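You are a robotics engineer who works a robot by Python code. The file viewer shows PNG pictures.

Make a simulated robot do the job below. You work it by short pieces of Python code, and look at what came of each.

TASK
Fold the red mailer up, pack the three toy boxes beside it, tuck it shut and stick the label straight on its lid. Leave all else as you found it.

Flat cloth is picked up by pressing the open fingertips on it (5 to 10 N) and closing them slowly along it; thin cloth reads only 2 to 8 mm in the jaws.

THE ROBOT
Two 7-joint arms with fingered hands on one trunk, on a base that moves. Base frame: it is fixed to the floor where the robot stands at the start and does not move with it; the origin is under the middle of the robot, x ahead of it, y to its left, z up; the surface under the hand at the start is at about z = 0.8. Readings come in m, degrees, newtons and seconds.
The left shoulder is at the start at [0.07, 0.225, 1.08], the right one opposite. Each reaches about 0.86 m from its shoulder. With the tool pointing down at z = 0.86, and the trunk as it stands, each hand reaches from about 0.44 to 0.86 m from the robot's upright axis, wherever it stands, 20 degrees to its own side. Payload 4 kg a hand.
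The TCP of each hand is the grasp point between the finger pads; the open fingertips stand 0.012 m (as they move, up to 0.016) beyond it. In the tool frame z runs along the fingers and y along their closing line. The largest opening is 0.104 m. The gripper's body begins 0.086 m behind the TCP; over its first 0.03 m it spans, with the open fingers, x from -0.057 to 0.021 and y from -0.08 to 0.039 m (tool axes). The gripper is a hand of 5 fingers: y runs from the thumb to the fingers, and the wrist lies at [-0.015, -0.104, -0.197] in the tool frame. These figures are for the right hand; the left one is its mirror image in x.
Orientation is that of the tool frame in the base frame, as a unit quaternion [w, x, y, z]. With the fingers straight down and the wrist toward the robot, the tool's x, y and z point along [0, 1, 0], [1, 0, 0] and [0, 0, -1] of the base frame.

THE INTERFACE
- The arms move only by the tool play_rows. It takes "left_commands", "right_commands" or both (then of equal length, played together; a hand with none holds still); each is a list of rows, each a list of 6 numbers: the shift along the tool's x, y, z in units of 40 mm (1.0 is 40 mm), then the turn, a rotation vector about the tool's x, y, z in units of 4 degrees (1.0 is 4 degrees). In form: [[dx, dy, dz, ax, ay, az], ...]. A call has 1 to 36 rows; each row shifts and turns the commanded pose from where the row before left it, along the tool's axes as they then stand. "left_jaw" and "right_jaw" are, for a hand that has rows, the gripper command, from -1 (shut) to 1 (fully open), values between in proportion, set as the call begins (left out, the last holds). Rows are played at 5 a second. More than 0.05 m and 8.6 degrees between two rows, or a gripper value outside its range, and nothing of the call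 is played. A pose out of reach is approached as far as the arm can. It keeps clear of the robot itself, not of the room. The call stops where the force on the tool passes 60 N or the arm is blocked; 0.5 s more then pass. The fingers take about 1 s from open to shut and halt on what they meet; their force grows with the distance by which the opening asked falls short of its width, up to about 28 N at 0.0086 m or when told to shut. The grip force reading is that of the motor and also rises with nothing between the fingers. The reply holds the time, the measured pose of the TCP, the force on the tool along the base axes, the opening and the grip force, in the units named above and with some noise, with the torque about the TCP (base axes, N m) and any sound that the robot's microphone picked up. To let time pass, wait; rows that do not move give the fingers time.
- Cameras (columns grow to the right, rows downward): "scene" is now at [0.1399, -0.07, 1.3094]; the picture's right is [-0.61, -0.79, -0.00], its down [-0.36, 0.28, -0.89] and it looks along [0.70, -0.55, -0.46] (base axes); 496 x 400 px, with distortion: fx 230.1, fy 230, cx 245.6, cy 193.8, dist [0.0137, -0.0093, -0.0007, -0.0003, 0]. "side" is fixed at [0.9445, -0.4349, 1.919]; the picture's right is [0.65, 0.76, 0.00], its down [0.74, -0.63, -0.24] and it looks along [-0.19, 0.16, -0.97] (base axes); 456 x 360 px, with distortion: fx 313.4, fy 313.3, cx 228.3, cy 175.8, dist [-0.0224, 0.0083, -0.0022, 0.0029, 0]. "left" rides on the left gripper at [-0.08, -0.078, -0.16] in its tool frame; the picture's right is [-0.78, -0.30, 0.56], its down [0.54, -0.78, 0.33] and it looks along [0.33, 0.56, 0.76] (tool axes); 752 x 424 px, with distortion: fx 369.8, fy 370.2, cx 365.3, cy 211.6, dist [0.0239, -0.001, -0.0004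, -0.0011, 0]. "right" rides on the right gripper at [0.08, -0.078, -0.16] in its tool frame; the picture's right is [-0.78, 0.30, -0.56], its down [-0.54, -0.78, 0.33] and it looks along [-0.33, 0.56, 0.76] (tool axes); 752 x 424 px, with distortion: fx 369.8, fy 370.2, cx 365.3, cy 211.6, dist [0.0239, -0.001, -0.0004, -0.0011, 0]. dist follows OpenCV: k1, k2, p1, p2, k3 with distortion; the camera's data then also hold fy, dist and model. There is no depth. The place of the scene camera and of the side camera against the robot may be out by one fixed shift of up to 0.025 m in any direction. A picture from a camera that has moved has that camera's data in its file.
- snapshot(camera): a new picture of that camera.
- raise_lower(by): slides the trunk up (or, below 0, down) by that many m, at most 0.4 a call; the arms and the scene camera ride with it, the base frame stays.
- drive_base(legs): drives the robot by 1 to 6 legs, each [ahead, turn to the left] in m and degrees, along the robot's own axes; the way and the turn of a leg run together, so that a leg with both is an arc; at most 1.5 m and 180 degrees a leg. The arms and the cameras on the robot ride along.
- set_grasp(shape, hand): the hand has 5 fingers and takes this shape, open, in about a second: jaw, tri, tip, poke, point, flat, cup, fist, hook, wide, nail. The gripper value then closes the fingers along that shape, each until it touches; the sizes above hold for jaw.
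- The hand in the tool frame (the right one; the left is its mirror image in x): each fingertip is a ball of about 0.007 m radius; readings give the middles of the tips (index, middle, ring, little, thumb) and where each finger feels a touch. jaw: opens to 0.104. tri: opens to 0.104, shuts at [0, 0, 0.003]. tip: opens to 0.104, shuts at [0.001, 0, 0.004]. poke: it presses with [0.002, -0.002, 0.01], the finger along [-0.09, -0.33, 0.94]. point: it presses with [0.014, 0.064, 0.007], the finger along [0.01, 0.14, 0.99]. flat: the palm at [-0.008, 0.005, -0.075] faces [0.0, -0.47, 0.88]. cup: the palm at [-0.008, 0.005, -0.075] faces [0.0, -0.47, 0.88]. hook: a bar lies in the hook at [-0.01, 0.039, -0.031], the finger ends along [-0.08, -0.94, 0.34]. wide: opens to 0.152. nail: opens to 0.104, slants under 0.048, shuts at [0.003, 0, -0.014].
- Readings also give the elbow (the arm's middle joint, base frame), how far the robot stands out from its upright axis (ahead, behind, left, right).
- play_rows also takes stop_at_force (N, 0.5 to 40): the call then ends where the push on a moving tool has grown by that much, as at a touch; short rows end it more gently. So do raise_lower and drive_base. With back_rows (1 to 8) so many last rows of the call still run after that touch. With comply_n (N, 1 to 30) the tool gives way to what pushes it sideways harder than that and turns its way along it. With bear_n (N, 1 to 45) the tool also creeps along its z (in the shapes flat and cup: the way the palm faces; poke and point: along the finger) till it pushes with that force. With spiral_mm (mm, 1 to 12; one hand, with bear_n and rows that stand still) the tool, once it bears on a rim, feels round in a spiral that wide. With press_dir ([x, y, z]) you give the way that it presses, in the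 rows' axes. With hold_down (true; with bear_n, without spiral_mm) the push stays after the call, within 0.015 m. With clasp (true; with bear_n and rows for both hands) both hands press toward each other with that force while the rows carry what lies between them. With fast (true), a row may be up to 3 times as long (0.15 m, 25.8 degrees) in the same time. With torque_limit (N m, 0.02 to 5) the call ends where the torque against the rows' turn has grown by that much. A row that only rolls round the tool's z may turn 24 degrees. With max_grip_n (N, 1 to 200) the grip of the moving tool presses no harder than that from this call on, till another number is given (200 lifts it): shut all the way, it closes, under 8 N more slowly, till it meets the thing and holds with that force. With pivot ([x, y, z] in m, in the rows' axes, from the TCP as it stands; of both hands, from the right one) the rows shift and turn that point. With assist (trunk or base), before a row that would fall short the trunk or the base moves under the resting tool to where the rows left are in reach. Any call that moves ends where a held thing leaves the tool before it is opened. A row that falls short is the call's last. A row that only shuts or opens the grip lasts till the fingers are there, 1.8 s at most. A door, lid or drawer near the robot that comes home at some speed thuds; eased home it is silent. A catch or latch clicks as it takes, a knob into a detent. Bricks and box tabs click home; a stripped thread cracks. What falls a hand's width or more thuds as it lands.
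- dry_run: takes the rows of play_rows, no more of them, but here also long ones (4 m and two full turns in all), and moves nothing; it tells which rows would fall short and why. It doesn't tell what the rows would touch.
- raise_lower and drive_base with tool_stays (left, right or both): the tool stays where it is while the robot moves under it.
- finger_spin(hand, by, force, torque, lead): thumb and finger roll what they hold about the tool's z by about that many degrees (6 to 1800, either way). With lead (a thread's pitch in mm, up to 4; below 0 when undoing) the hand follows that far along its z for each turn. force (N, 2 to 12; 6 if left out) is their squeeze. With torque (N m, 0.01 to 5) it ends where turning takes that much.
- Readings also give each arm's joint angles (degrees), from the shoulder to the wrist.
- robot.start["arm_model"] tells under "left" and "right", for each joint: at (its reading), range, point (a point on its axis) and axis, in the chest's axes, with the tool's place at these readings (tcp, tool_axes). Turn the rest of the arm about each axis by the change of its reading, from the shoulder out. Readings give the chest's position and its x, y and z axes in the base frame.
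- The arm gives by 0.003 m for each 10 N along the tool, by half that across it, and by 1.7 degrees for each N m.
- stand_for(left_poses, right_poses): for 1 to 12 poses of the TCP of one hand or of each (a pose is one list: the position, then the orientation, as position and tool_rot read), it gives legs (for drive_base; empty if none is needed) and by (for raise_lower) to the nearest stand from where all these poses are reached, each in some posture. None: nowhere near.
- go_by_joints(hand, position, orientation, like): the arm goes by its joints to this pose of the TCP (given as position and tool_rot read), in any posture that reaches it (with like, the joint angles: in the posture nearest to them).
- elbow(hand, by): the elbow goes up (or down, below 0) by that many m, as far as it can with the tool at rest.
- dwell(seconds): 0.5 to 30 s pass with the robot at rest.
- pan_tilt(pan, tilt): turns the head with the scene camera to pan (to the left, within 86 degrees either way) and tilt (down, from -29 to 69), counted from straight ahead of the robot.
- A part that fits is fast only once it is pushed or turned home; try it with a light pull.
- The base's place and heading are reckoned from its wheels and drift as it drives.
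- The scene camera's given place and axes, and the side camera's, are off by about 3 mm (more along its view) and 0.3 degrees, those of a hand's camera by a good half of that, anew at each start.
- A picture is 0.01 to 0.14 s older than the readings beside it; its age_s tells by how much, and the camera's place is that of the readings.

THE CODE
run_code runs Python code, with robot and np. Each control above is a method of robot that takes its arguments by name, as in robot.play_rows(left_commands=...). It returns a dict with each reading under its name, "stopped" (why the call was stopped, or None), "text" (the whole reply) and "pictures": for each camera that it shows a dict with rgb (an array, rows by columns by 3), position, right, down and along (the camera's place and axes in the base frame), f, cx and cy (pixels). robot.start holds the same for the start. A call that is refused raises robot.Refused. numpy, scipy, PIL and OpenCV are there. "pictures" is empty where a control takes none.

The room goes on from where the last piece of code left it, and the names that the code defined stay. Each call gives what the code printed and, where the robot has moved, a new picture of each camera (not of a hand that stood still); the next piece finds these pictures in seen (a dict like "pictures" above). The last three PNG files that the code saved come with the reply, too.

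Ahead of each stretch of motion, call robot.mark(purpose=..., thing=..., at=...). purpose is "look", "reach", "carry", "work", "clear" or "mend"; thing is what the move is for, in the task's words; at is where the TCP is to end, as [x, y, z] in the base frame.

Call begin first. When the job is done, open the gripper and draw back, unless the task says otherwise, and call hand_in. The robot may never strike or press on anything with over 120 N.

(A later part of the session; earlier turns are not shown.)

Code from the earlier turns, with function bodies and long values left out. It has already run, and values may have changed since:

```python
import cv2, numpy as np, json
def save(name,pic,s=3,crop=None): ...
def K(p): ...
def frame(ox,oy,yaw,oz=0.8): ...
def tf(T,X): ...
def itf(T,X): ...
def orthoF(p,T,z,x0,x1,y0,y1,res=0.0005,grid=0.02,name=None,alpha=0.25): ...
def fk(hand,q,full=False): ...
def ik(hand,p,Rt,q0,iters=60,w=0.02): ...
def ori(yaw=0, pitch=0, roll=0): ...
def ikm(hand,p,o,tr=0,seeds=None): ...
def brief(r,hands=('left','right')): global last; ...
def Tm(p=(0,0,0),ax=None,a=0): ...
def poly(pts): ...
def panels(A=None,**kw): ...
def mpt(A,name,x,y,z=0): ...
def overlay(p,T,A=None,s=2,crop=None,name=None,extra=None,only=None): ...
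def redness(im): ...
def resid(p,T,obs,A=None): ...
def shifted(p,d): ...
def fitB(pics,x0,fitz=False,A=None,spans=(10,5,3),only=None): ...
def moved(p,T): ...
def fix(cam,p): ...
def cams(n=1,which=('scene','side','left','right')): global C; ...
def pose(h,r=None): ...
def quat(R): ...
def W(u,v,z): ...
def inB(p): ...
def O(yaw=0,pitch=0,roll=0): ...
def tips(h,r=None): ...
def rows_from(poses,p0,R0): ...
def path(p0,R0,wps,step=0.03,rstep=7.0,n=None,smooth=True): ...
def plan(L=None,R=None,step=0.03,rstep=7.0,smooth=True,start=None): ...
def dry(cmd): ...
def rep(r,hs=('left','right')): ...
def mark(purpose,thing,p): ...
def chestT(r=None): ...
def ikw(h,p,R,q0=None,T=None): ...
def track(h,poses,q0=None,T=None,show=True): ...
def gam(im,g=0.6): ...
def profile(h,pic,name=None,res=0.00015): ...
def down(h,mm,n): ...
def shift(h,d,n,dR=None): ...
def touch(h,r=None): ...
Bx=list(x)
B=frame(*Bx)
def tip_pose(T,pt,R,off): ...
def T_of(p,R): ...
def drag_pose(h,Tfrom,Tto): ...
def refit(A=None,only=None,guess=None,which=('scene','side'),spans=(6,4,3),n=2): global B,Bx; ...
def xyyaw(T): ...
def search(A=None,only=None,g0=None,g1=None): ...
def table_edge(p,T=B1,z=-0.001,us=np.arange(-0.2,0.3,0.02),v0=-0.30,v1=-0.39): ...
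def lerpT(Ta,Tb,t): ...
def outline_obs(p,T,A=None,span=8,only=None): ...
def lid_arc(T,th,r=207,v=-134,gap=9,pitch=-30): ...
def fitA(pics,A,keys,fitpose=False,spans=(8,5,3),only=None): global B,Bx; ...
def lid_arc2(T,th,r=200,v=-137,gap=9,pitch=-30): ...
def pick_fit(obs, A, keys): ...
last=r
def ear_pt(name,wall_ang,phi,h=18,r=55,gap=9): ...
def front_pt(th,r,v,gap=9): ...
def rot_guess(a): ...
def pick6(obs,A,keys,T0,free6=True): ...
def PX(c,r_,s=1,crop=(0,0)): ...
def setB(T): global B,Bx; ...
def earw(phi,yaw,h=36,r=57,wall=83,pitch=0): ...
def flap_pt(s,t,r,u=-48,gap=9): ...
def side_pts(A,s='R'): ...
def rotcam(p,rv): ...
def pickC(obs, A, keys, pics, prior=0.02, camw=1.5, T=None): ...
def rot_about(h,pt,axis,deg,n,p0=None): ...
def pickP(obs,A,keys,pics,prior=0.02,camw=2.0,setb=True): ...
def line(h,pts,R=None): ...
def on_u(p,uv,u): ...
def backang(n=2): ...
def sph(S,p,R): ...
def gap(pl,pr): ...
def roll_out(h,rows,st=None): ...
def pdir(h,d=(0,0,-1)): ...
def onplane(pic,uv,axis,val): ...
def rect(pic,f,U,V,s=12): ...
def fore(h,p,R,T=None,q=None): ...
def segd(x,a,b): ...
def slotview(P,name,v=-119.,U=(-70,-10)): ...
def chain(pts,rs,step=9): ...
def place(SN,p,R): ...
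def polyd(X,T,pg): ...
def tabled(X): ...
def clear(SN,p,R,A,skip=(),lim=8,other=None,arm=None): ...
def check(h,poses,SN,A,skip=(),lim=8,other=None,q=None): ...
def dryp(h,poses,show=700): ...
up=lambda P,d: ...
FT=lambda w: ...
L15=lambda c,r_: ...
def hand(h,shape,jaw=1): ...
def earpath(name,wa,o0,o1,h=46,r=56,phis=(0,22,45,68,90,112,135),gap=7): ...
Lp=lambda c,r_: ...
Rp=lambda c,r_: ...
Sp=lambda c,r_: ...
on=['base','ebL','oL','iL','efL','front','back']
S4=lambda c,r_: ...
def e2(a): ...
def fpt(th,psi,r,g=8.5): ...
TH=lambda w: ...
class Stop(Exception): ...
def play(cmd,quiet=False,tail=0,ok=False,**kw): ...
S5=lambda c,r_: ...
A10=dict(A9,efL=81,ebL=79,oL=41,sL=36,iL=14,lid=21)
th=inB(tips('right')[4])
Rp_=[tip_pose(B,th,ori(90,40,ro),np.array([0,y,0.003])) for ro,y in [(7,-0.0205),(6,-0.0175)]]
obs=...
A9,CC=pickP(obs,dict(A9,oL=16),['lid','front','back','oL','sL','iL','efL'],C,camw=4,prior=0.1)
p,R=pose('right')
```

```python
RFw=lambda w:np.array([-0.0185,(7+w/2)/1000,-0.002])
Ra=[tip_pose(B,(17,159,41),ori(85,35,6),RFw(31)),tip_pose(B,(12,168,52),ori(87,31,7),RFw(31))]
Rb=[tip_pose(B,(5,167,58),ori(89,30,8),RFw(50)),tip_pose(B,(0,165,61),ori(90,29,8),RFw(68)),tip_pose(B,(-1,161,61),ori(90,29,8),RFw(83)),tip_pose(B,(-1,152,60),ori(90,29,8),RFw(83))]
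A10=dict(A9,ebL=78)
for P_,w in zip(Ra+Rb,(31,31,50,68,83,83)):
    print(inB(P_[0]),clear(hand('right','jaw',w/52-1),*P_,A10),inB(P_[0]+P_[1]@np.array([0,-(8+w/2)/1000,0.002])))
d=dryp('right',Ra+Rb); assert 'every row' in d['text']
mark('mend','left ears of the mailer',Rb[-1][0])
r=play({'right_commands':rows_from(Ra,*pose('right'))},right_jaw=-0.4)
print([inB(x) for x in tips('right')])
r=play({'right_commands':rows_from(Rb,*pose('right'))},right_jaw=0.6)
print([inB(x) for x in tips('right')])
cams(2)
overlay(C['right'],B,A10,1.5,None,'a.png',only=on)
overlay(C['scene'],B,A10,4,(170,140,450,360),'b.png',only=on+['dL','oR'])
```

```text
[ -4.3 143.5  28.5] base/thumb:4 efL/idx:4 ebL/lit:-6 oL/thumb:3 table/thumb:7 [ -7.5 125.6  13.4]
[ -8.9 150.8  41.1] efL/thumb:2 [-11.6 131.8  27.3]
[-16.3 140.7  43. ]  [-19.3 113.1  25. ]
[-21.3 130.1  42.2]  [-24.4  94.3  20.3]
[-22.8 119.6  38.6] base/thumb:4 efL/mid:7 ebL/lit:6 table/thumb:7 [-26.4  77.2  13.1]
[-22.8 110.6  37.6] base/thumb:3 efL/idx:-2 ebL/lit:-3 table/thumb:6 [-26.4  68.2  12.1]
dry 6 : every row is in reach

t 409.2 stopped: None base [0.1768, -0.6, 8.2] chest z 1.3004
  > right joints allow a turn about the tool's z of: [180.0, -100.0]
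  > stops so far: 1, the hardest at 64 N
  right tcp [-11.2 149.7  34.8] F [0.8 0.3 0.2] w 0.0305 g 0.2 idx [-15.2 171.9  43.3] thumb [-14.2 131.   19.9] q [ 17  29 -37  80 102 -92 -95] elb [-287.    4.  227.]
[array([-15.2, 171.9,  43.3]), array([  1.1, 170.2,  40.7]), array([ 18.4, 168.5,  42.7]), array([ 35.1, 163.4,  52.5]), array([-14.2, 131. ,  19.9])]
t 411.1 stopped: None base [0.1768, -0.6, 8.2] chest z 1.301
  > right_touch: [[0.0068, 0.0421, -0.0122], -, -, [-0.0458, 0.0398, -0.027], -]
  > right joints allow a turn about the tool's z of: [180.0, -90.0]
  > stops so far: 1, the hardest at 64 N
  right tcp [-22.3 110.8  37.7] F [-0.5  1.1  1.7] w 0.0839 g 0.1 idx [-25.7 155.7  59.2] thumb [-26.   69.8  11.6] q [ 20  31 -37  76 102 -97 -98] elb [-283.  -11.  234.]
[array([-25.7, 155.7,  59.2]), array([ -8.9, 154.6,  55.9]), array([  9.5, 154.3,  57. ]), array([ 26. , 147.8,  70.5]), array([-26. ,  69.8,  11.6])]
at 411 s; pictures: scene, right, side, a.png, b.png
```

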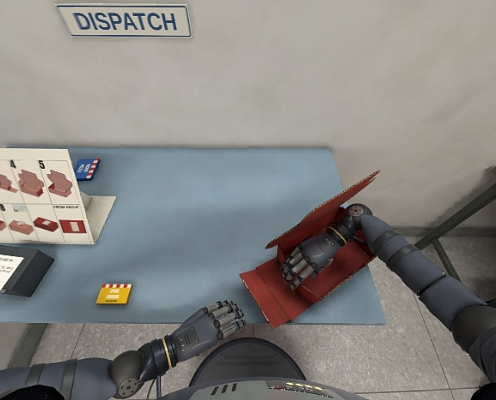

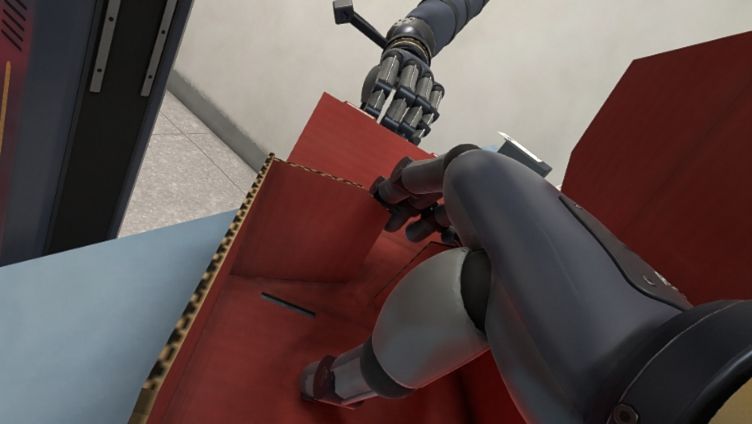

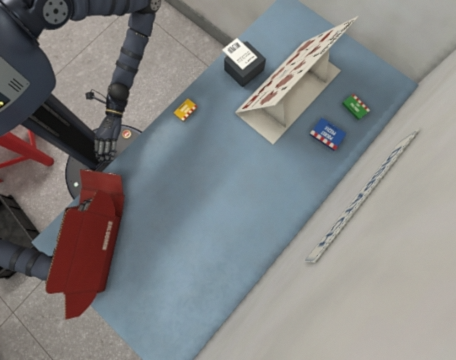

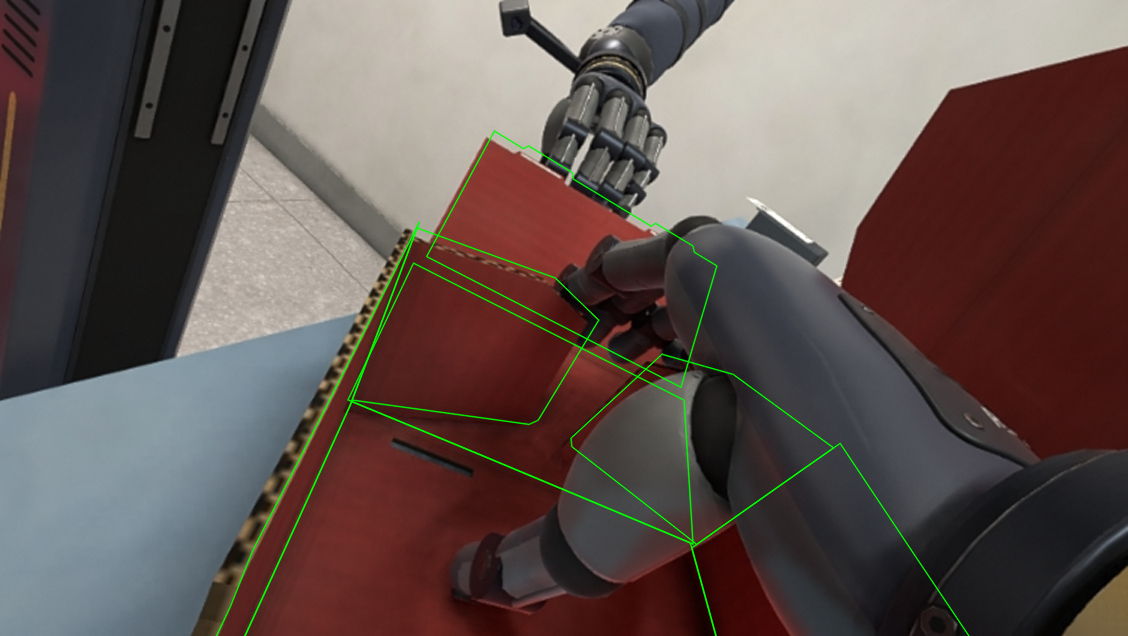

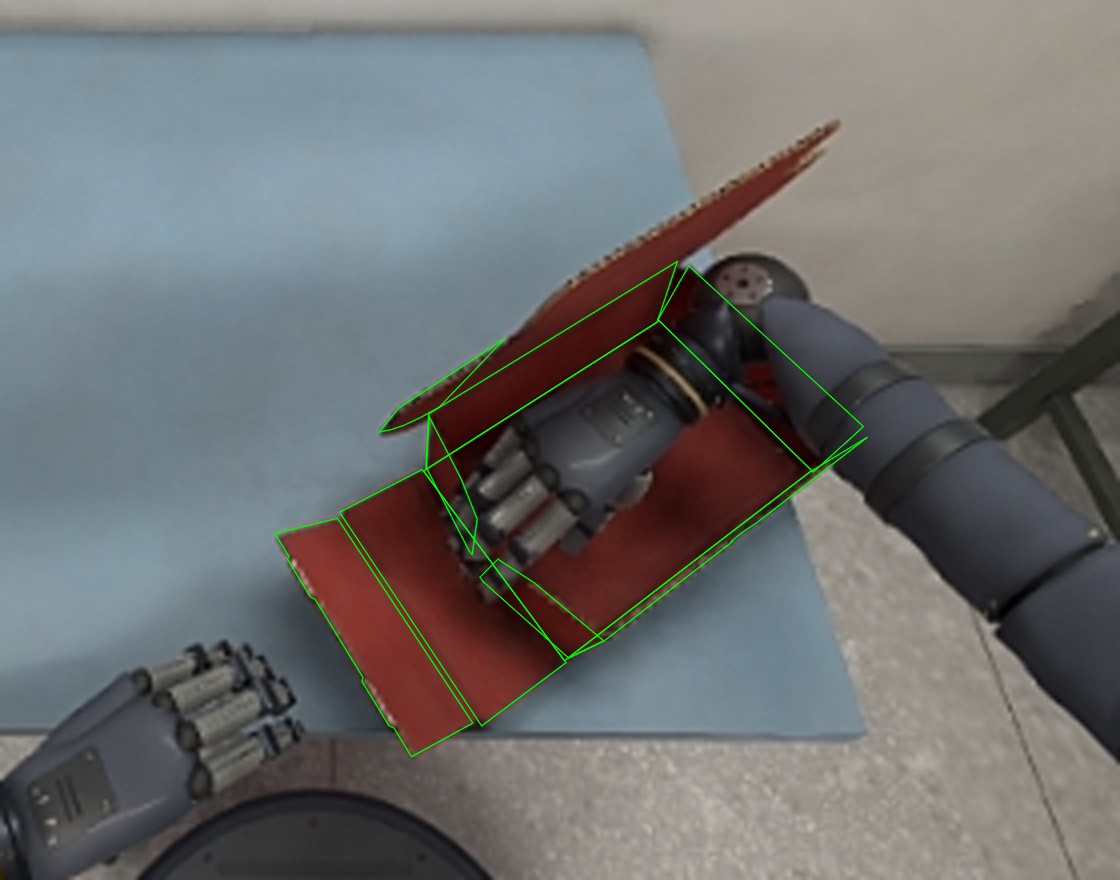

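```python
th=inB(tips('right')[4]); THc=np.array(last['right_fingertips'][4])
Rp_=[tip_pose(B,th+[0,0,-2.5],ori(90,29,8),THc)]*3+[tip_pose(B,th+[0,0,-2.5],ori(90,32,8),THc)]
ST=[(16,31,64,-30,39),(24,38,56,-28,38),(33,45,50,-25,36),(43,51,47,-22,34)]
FL=[tip_pose(B,(u,*fpt(t_,ps,rr)),ori(-92,a,0),FT(58)) for t_,ps,rr,u,a in ST]
PP=path(*pose('left'),FL,0.02,5); cl={'left_commands':rows_from(PP,*pose('left'))}; d=dry(cl); assert 'every row' in d['text']
mark('work','left side flap of the mailer',FL[-1][0])
r=play({'right_commands':rows_from(Rp_,*pose('right'))},tail=1,bear_n=10,press_dir=pdir('right'),hold_down=True)
print([inB(x) for x in tips('right')])
r=play({'left_commands':rows_from(PP,*pose('left'))}); rep(r,['right'])
cams(2)
A10=dict(A10,oL=43,sL=38,iL=13,efL=79,ebL=79)
overlay(C['right'],B,A10,1.5,None,'a.png',only=on)
Cl=dict(C['left']); Cl['rgb']=gam(Cl['rgb'],0.65); overlay(Cl,B,A10,1.5,None,'c.png',only=['oL','iL','front','efL'])
```

```text
dry 7 : every row is in reach
left fingertips at the last pose, as now bent (base frame): [[0.477, -0.638, 0.908], [0.49, -0.627, 0.908], [0.502, -0.616, 0.912], [0.511, -0.602, 0.923], [0.443, -0.586, 0.868]]
t 412.8 stopped: None base [0.1768, -0.6, 8.2] chest z 1.3009
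  > right_still pressing with: 10
  > right_touch: [-, -, -, [-0.0462, 0.0378, -0.0291], [-0.0063, -0.0534, 0.01]]
  > right joints allow a turn about the tool's z of: [180.0, -90.0]
  > stops so far: 1, the hardest at 64 N
  right tcp [-22.2 109.9  39.3] F [-2.   0.1 10.9] w 0.0831 g 0.0 idx [-24.9 153.1  61.6] thumb [-26.1  70.5  12.2] q [ 20  31 -36  74 103 -98 -99] elb [-283.  -16.  235.]
[array([-24.9, 153.1,  61.6]), array([ -8.6, 153.1,  58.8]), array([  9.9, 152.6,  60. ]), array([ 25.2, 144. ,  71. ]), array([-26.1,  70.5,  12.2])]
t 414.8 stopped: None base [0.1768, -0.6, 8.3] chest z 1.3006
  > left_touch: [-, [0.0109, 0.0473, 0.0015], -, -, -]
  > right_still pressing with: 10
  > right_touch: [-, -, -, [-0.0451, 0.0344, -0.0278], [-0.0049, -0.0543, 0.0096]]
  > left joints allow a turn about the tool's z of: [150.0, -120.0]
  > stops so far: 1, the hardest at 64 N
  left tcp [-24.4 221.9  91.5] F [-0.1  1.1 -0.2] w 0.0571 g 0.1 idx [-31.6 190.1 108.5] thumb [-23.9 250.6  68.7] q [ 18  42 -85 123 -40 -26  67] elb [123. 696. 250.]
t 414.8 stopped: None base [0.1768, -0.6, 8.3] chest z 1.3006
  > left_touch: [-, [0.0109, 0.0473, 0.0015], -, -, -]
  > right_still pressing with: 10
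  > right_touch: [-, -, -, [-0.0451, 0.0344, -0.0278], [-0.0049, -0.0543, 0.0096]]
  > left joints allow a turn about the tool's z of: [150.0, -120.0]
  > stops so far: 1, the hardest at 64 N
  right tcp [-20.8 109.8  38.8] F [-0.4  0.1 10.1] w 0.0821 g 0.1 idx [-23.5 152.9  61.3] thumb [-24.6  69.2  10.7] q [ 20  31 -36  74 103 -98 -99] elb [-283.  -16.  235.]
at 415 s; pictures: scene, left, side, a.png, c.png
```

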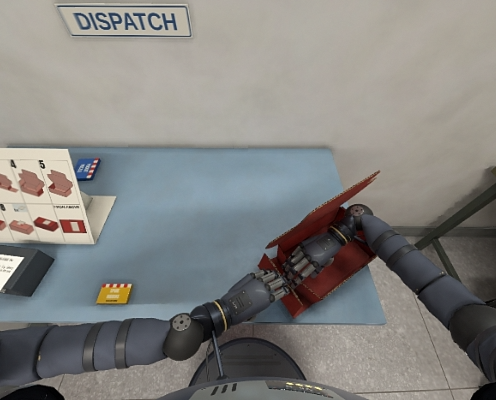

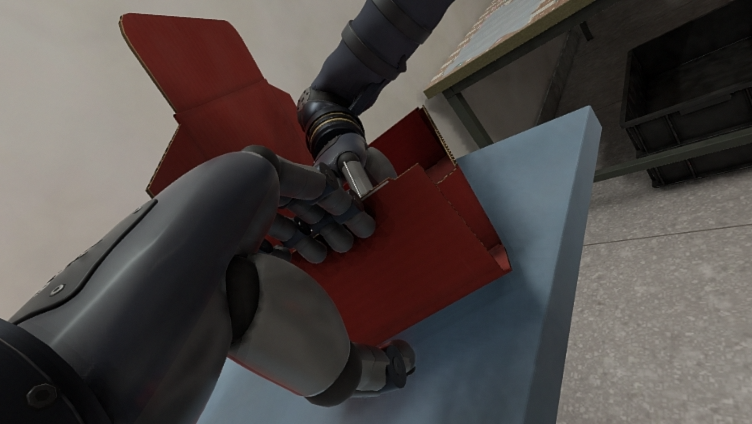

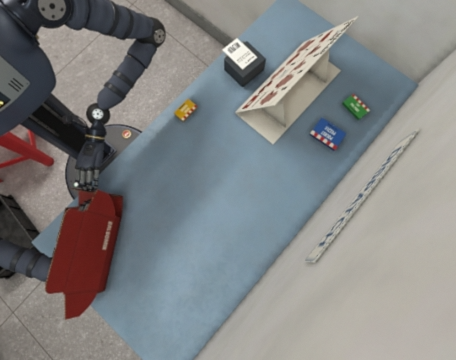

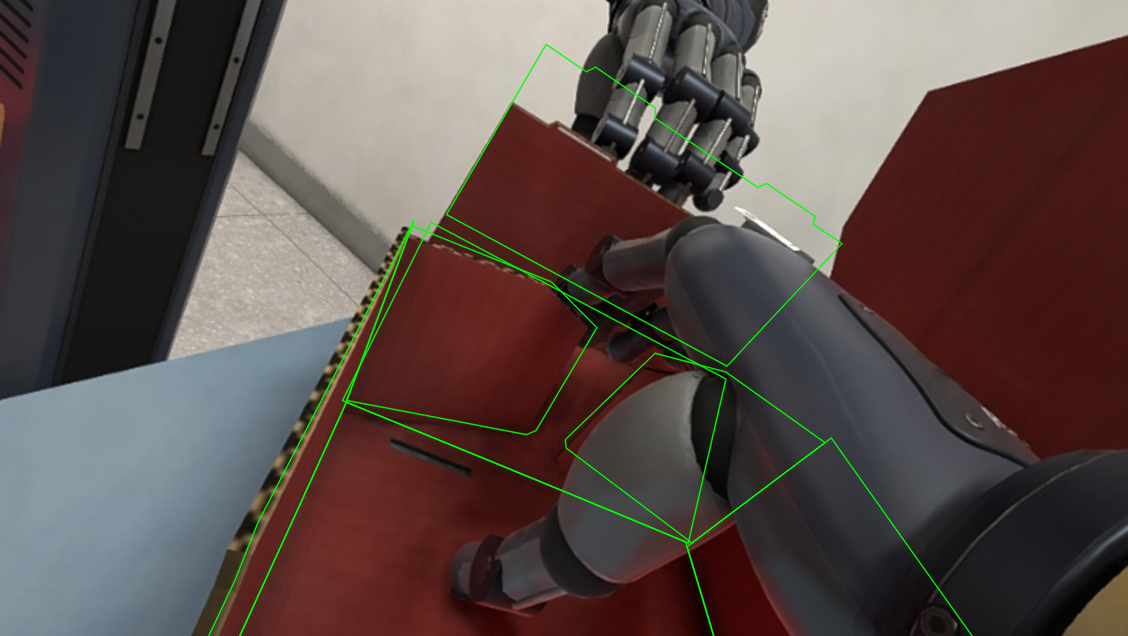

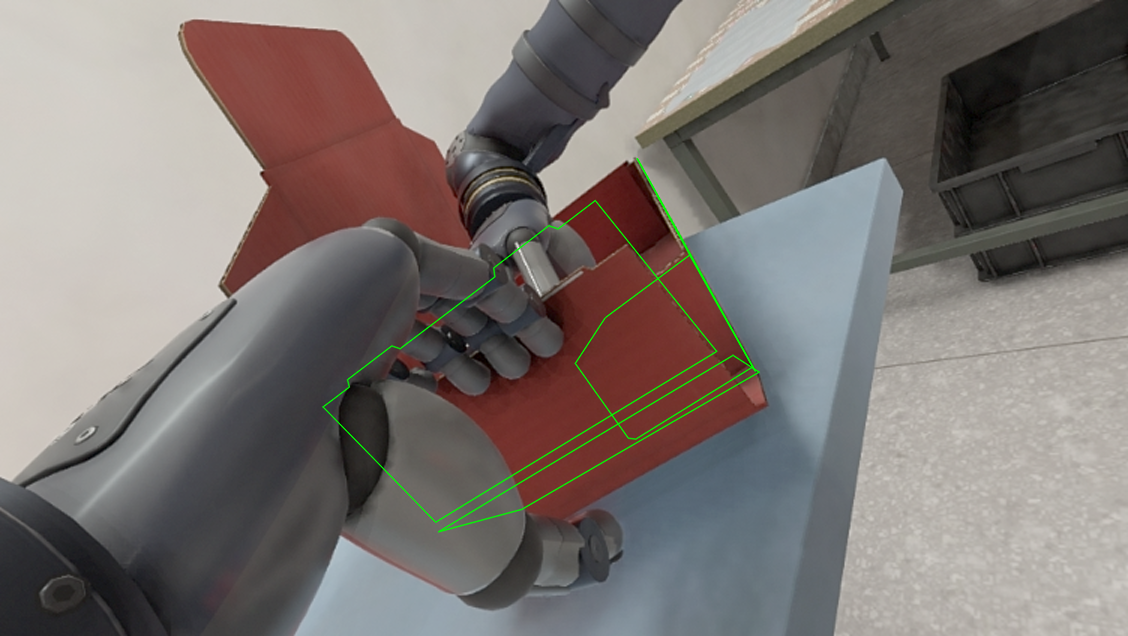

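```python
cams(4)
obs=[('left','oL',-80.5,80,L15(766,404)),('left','iL',-74,76,L15(626,245)),('left','front',-77.5,-123,L15(636,159)),('left','efL',-75.5,0,L15(685,250)),('left','dL',126,68,L15(220,288)),
('right','iL',-74,76,L15(513,103)),('right','front',-77.5,123,L15(406,228)),('right','base',-41.5,120.5,L15(431,457)),('right','efL',-60,75,L15(589,328)),('right','dL',126,68,L15(928,92))]
A11,CC=pickP(obs,dict(A10,oL=30,sL=55,iL=20),['lid','front','oL','sL','iL','efL'],C,camw=3,prior=0.05,setb=False); print(side_pts(A11,'L'))
save('a.png',gam(C['right']['rgb'],0.42),5,(240,170,460,340))
save('b.png',gam(C['left']['rgb'],0.5),6,(400,140,540,300))
save('c.png',gam(C['scene']['rgb'],0.6),8,(240,230,350,330))
p,R=pose('right'); print(inB(p+R@np.array(last['right_touch'][3])))
```

```text
{'lid': 21.1, 'front': 83.7, 'oL': 26.4, 'sL': 58.6, 'iL': 16.7, 'efL': 76.5} shift [ 1.3 -1.3  0.2] B1 [ -84.6 -211.8] cam [ 0.43 -0.34 -0.19  0.79  0.16 -0.3 ] res [-0.2 -0.3 -0.   0.2 -1.2 -0.5  1.8  2.1 -0.1 -1.1 -0.6 -0.1  0.4 -1.
  0.6  0.5 -0.1  0.1  0.3  0.2]
{'top': array([197.2,  36.6]), 'spine': array([197.7,  42.5]), 'tip': array([182.3, 117. ])}
[ 29.5 124.7  74. ]
at 415 s; pictures: a.png, b.png, c.png
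```

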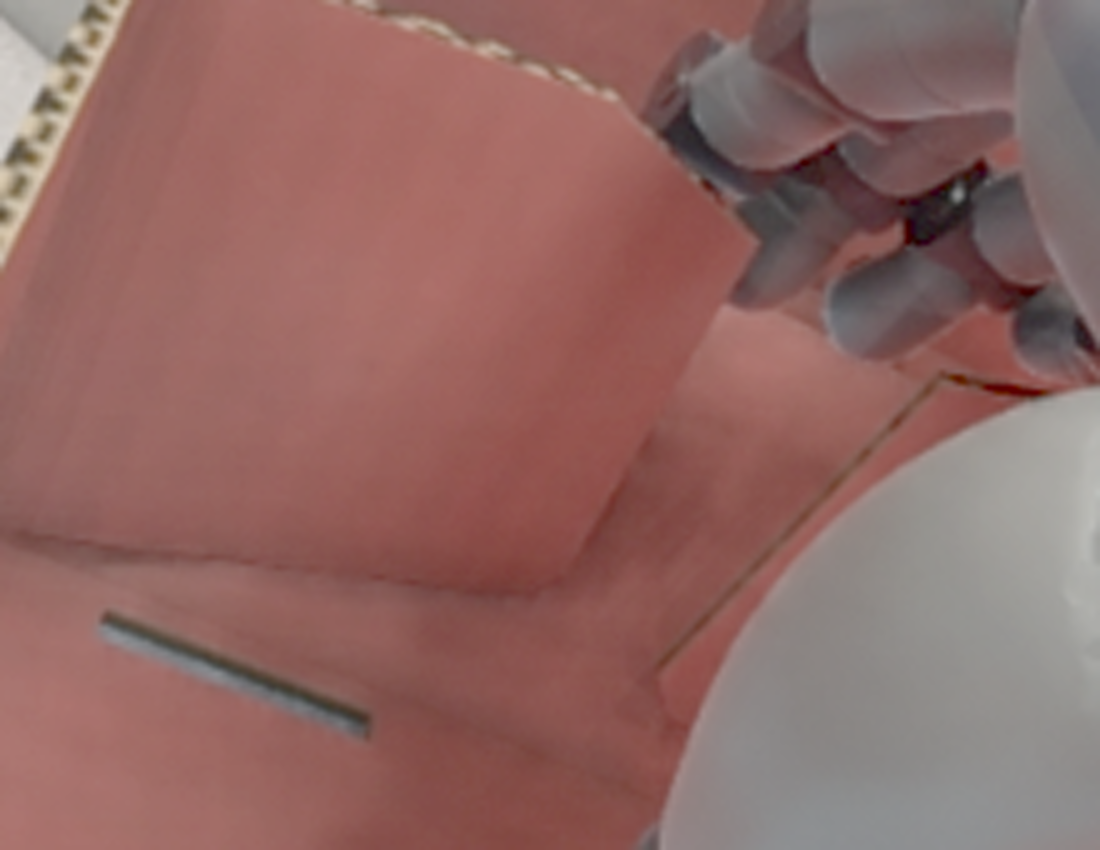

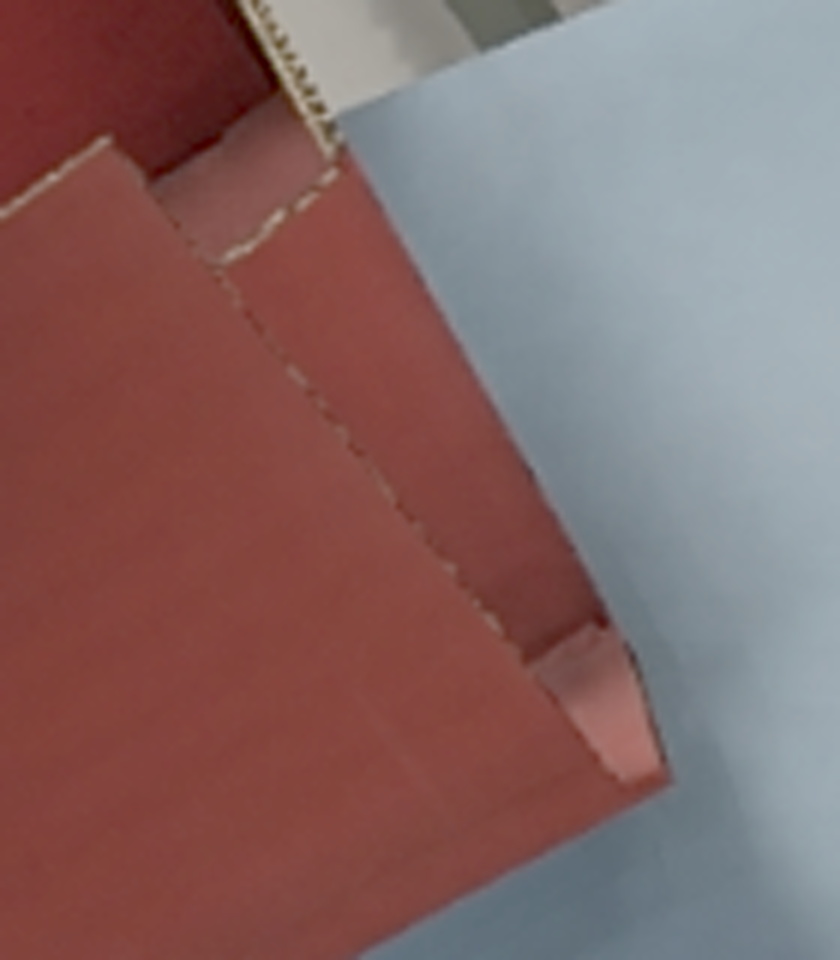

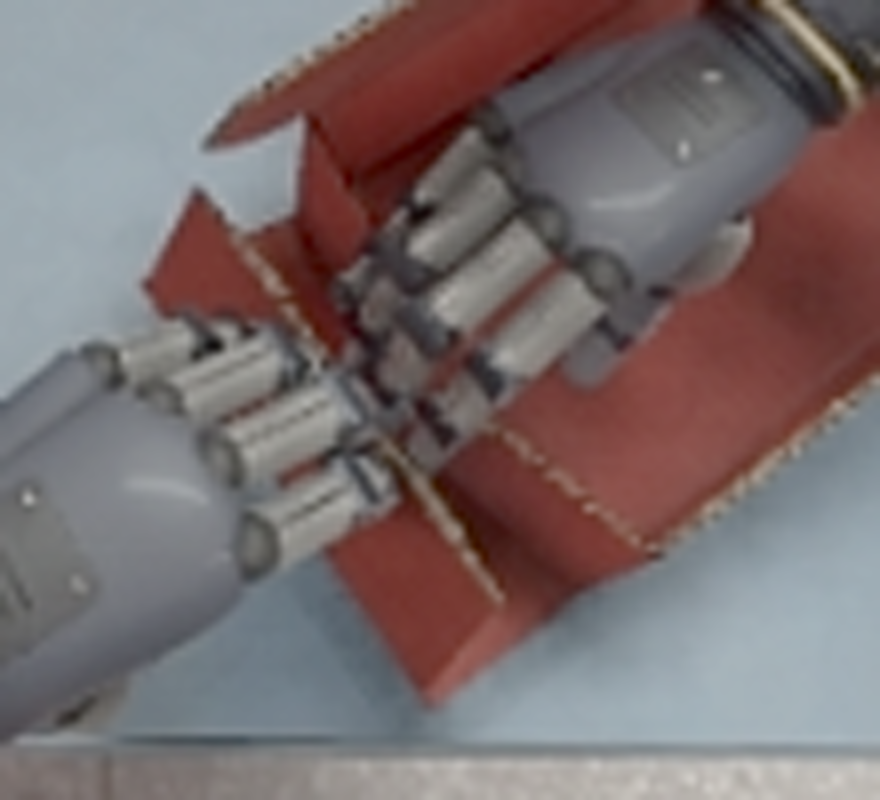

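```python
th=inB(tips('right')[4])
Rp_=[tip_pose(B,th,ori(90,a,7),np.array([0,y,0.003])) for a,y in [(30,-0.045),(28.5,-0.043)]]
mark('work','left ears of the mailer',Rp_[-1][0])
r=play({'right_commands':rows_from(Rp_,*pose('right'))},tail=2,right_jaw=0.35,bear_n=9,press_dir=pdir('right'),hold_down=True); rep(r,['left'])
print([inB(x) for x in tips('right')])
cams(2)
overlay(C['right'],B,A10,1.5,None,'a.png',only=on)
Cl=dict(C['left']); Cl['rgb']=gam(Cl['rgb'],0.65); overlay(Cl,B,A10,1.5,None,'c.png',only=['oL','iL','front','efL'])
```

```text
t 416.5 stopped: stopped in row 4 (right hand): the held thing left the tool; the commanded pose is now the measured one base [0.1768, -0.6, 8.2] chest z 1.3003
  > left_mean force: [-0.03, 0.24, 0.68]
  > left_touch: [-, [0.0121, 0.0551, -0.0037], -, -, -]
  > right_mean force: [-1.0, -0.24, 3.78]
  > right_touch: [-, -, -, [-0.0471, 0.0308, -0.0353], [-0.0044, -0.0468, 0.0108]]
  > right joints allow a turn about the tool's z of: [180.0, -90.0]
  > stops so far: 1, the hardest at 64 N
  > stopped in row 4 (right hand): the held thing left the tool; the commanded pose is now the measured one
  right tcp [-22.9 104.1  34.5] F [-0.4  0.9  2.1] w 0.0701 g 0.1 idx [-27.  143.4  52.3] thumb [-26.2  68.9  12.2] q [  20   32  -36   76  101  -97 -100] elb [-286.  -16.  237.]
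Traceback (most recent call last):
  File "code179", line 4, in <module>
    r=play({'right_commands':rows_from(Rp_,*pose('right'))},tail=2,right_jaw=0.35,bear_n=9,press_dir=pdir('right'),hold_down=True); rep(r,['left'])
  File "code167", line 9, in play
    if r['stopped'] and not ok: raise Stop(r['stopped'])
                                ^^^^^^^^^^^^^^^^^^^^^^^^
Stop: stopped in row 4 (right hand): the held thing left the tool; the commanded pose is now the measured one
at 417 s; pictures: scene, right, side
```

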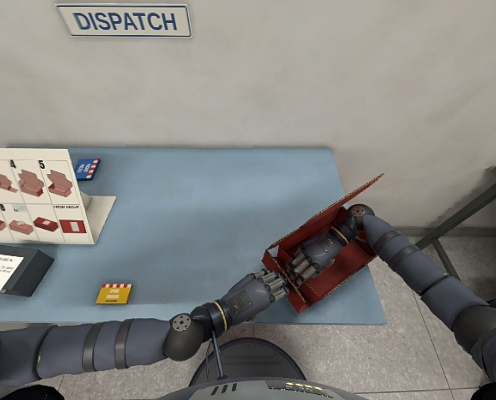

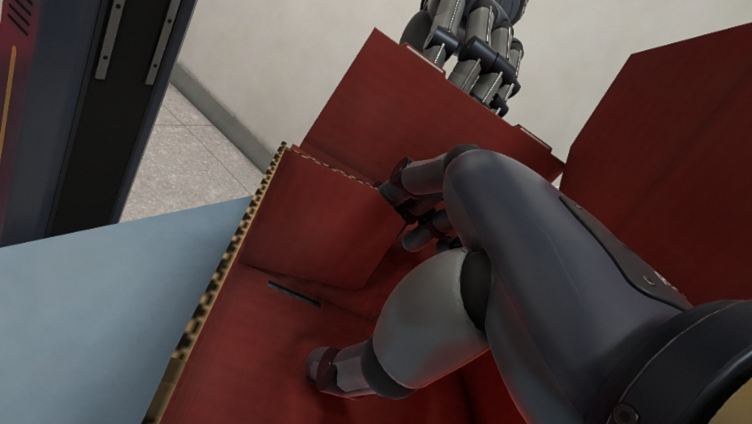

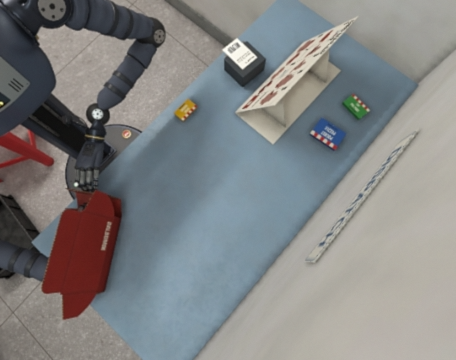

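```python
cams(3)
obs=[('right','iL',-74,76,np.array([375,27.])),('right','iL',74,76,np.array([565,163.])),('right','oL',-80.5,80,np.array([295,145.])),('right','front',-77.5,123,np.array([284,142.])),('right','base',-41.5,120.5,np.array([294,293.])),('right','dL',126,68,np.array([632,54.])),('right','efL',-60,75,np.array([405,222.]))]
A11=dict(A10,oL=45,sL=38,iL=12,efL=86,ebL=90,back=86)
overlay(C['right'],B,A11,1.5,None,'a.png',only=on+['dL'])
Cl=dict(C['left']); Cl['rgb']=gam(Cl['rgb'],0.65); overlay(Cl,B,A11,1.5,None,'c.png',only=['oL','iL','front','efL','dL'])
overlay(C['scene'],B,A11,6,(230,160,400,330),'b.png',only=['oL','iL','front','efL','dL','lid','back'])
print([inB(x) for x in tips('right')],[inB(x) for x in tips('left')])
```

```text
[array([-27. , 143.4,  52.3]), array([ -9.8, 142.7,  50.6]), array([  6.4, 142.6,  51.4]), array([ 22.8, 136.2,  62.3]), array([-26.2,  68.9,  12.2])] [array([-31.8, 189.6, 109.1]), array([-14.8, 189.6, 109.2]), array([  0.7, 189.7, 112.7]), array([ 18. , 194.7, 123.6]), array([-24.1, 250. ,  69.2])]
at 417 s; pictures: a.png, c.png, b.png
```

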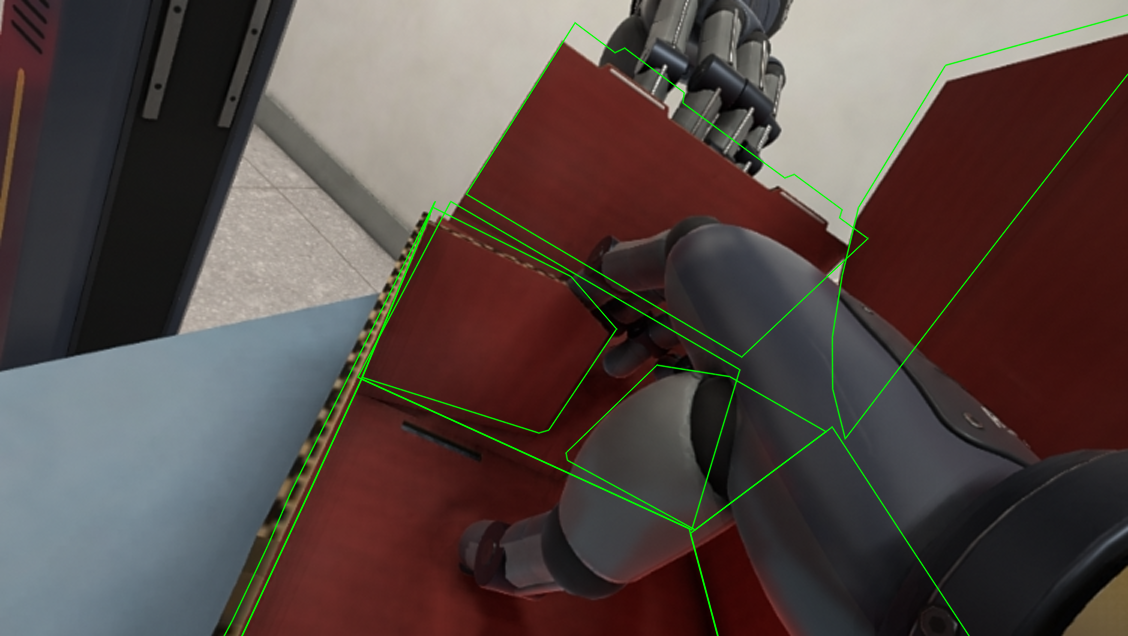

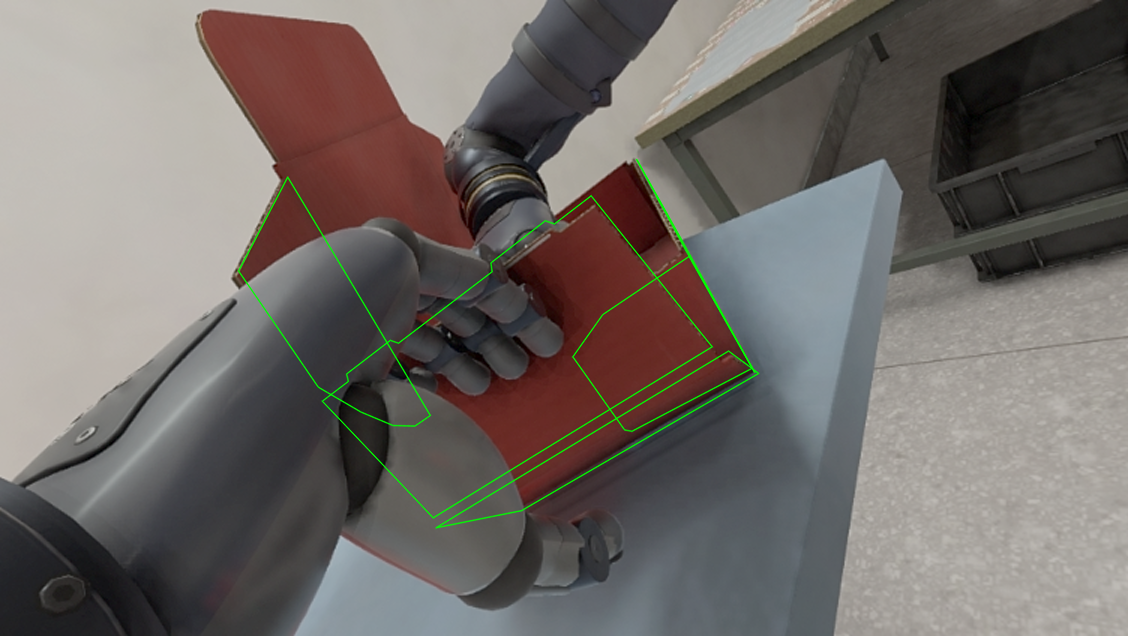

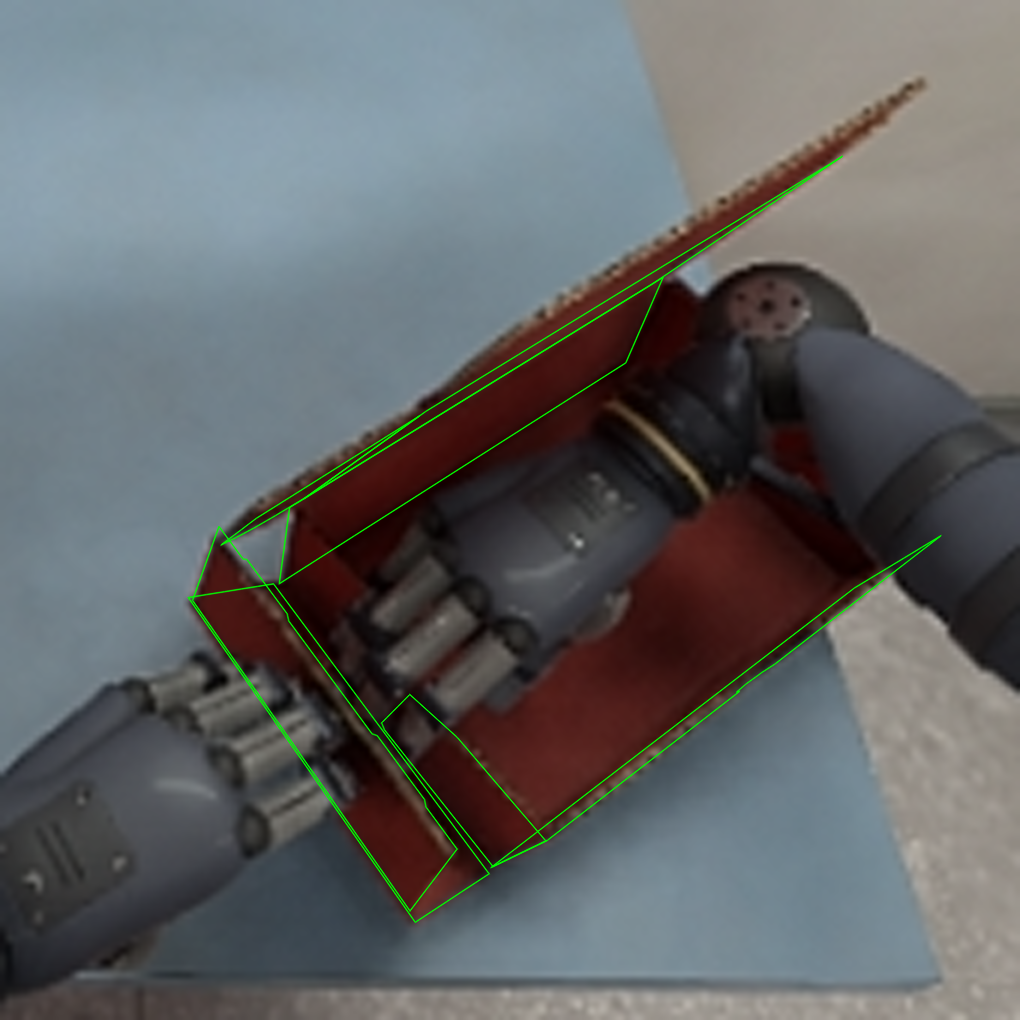

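```python
p,R=pose('right'); p1=p+R@np.array([0,0.0065,0])
PPr=[(p1,R),(p1,R)]+path(p1,R,[(p1+B[:3,:3]@np.array([0,-0.002,0.03]),O(90,29,5)),(W(-20,70,76),O(90,25,3))],0.02,6)
check('right',PPr,hand('right','jaw',0.6),dict(A11,efL=81,ebL=82,lid=19))
mark('reach','base of the mailer',W(-6,-30,12))
r=play({'right_commands':rows_from(PPr,p,R)},right_jaw=0.6); print([inB(x) for x in tips('right')])
cams(2)
A11=dict(A11,efL=81,ebL=82,back=84,oL=43)
overlay(C['right'],B,A11,1.5,None,'a.png',only=on+['dL'])
Cl=dict(C['left']); Cl['rgb']=gam(Cl['rgb'],0.65); overlay(Cl,B,A11,1.5,None,'c.png',only=['oL','iL','front','efL','dL'])
```

```text
0 [-22 110  38] [  25   37  -48   77  109  -90 -100]  base/thumb:3 efL/idx:4 ebL/lit:3 table/thumb:6
1 [-22 110  38] [  27   38  -51   77  112  -88 -101]  base/thumb:3 efL/idx:4 ebL/lit:3 table/thumb:6
2 [-22 109  58] [ 27  40 -52  82 114 -87 -99]  lid/wrist:7
3 [-22 107  69] [ 28  42 -52  84 115 -87 -99]  lid/wrist:6
4 [-22  93  74] [ 29  43 -52  84 115 -87 -99]  lid/wrist:4 tuck/wrist:6
5 [-20  70  76] [  31   44  -53   83  115  -88 -101]  lid/wrist:2 tuck/wrist:2 dR/wrist:2
t 418.4 stopped: None base [0.1768, -0.6, 8.2] chest z 1.3003
  > right joints allow a turn about the tool's z of: [180.0, -90.0]
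  > stops so far: 1, the hardest at 64 N
  right tcp [-19.7  70.3  75.9] F [0.7 0.4 0.2] w 0.0846 g 0.1 idx [-24.5 115.3  93.4] thumb [-20.7  26.2  51.3] q [ 21  36 -33  83 103 -98 -97] elb [-298.  -35.  252.]
[array([-24.5, 115.3,  93.4]), array([ -7. , 116.2,  93.4]), array([  9.3, 114. ,  95.3]), array([ 23.7, 106.8, 106.7]), array([-20.7,  26.2,  51.3])]
at 418 s; pictures: scene, right, side, a.png, c.png
```

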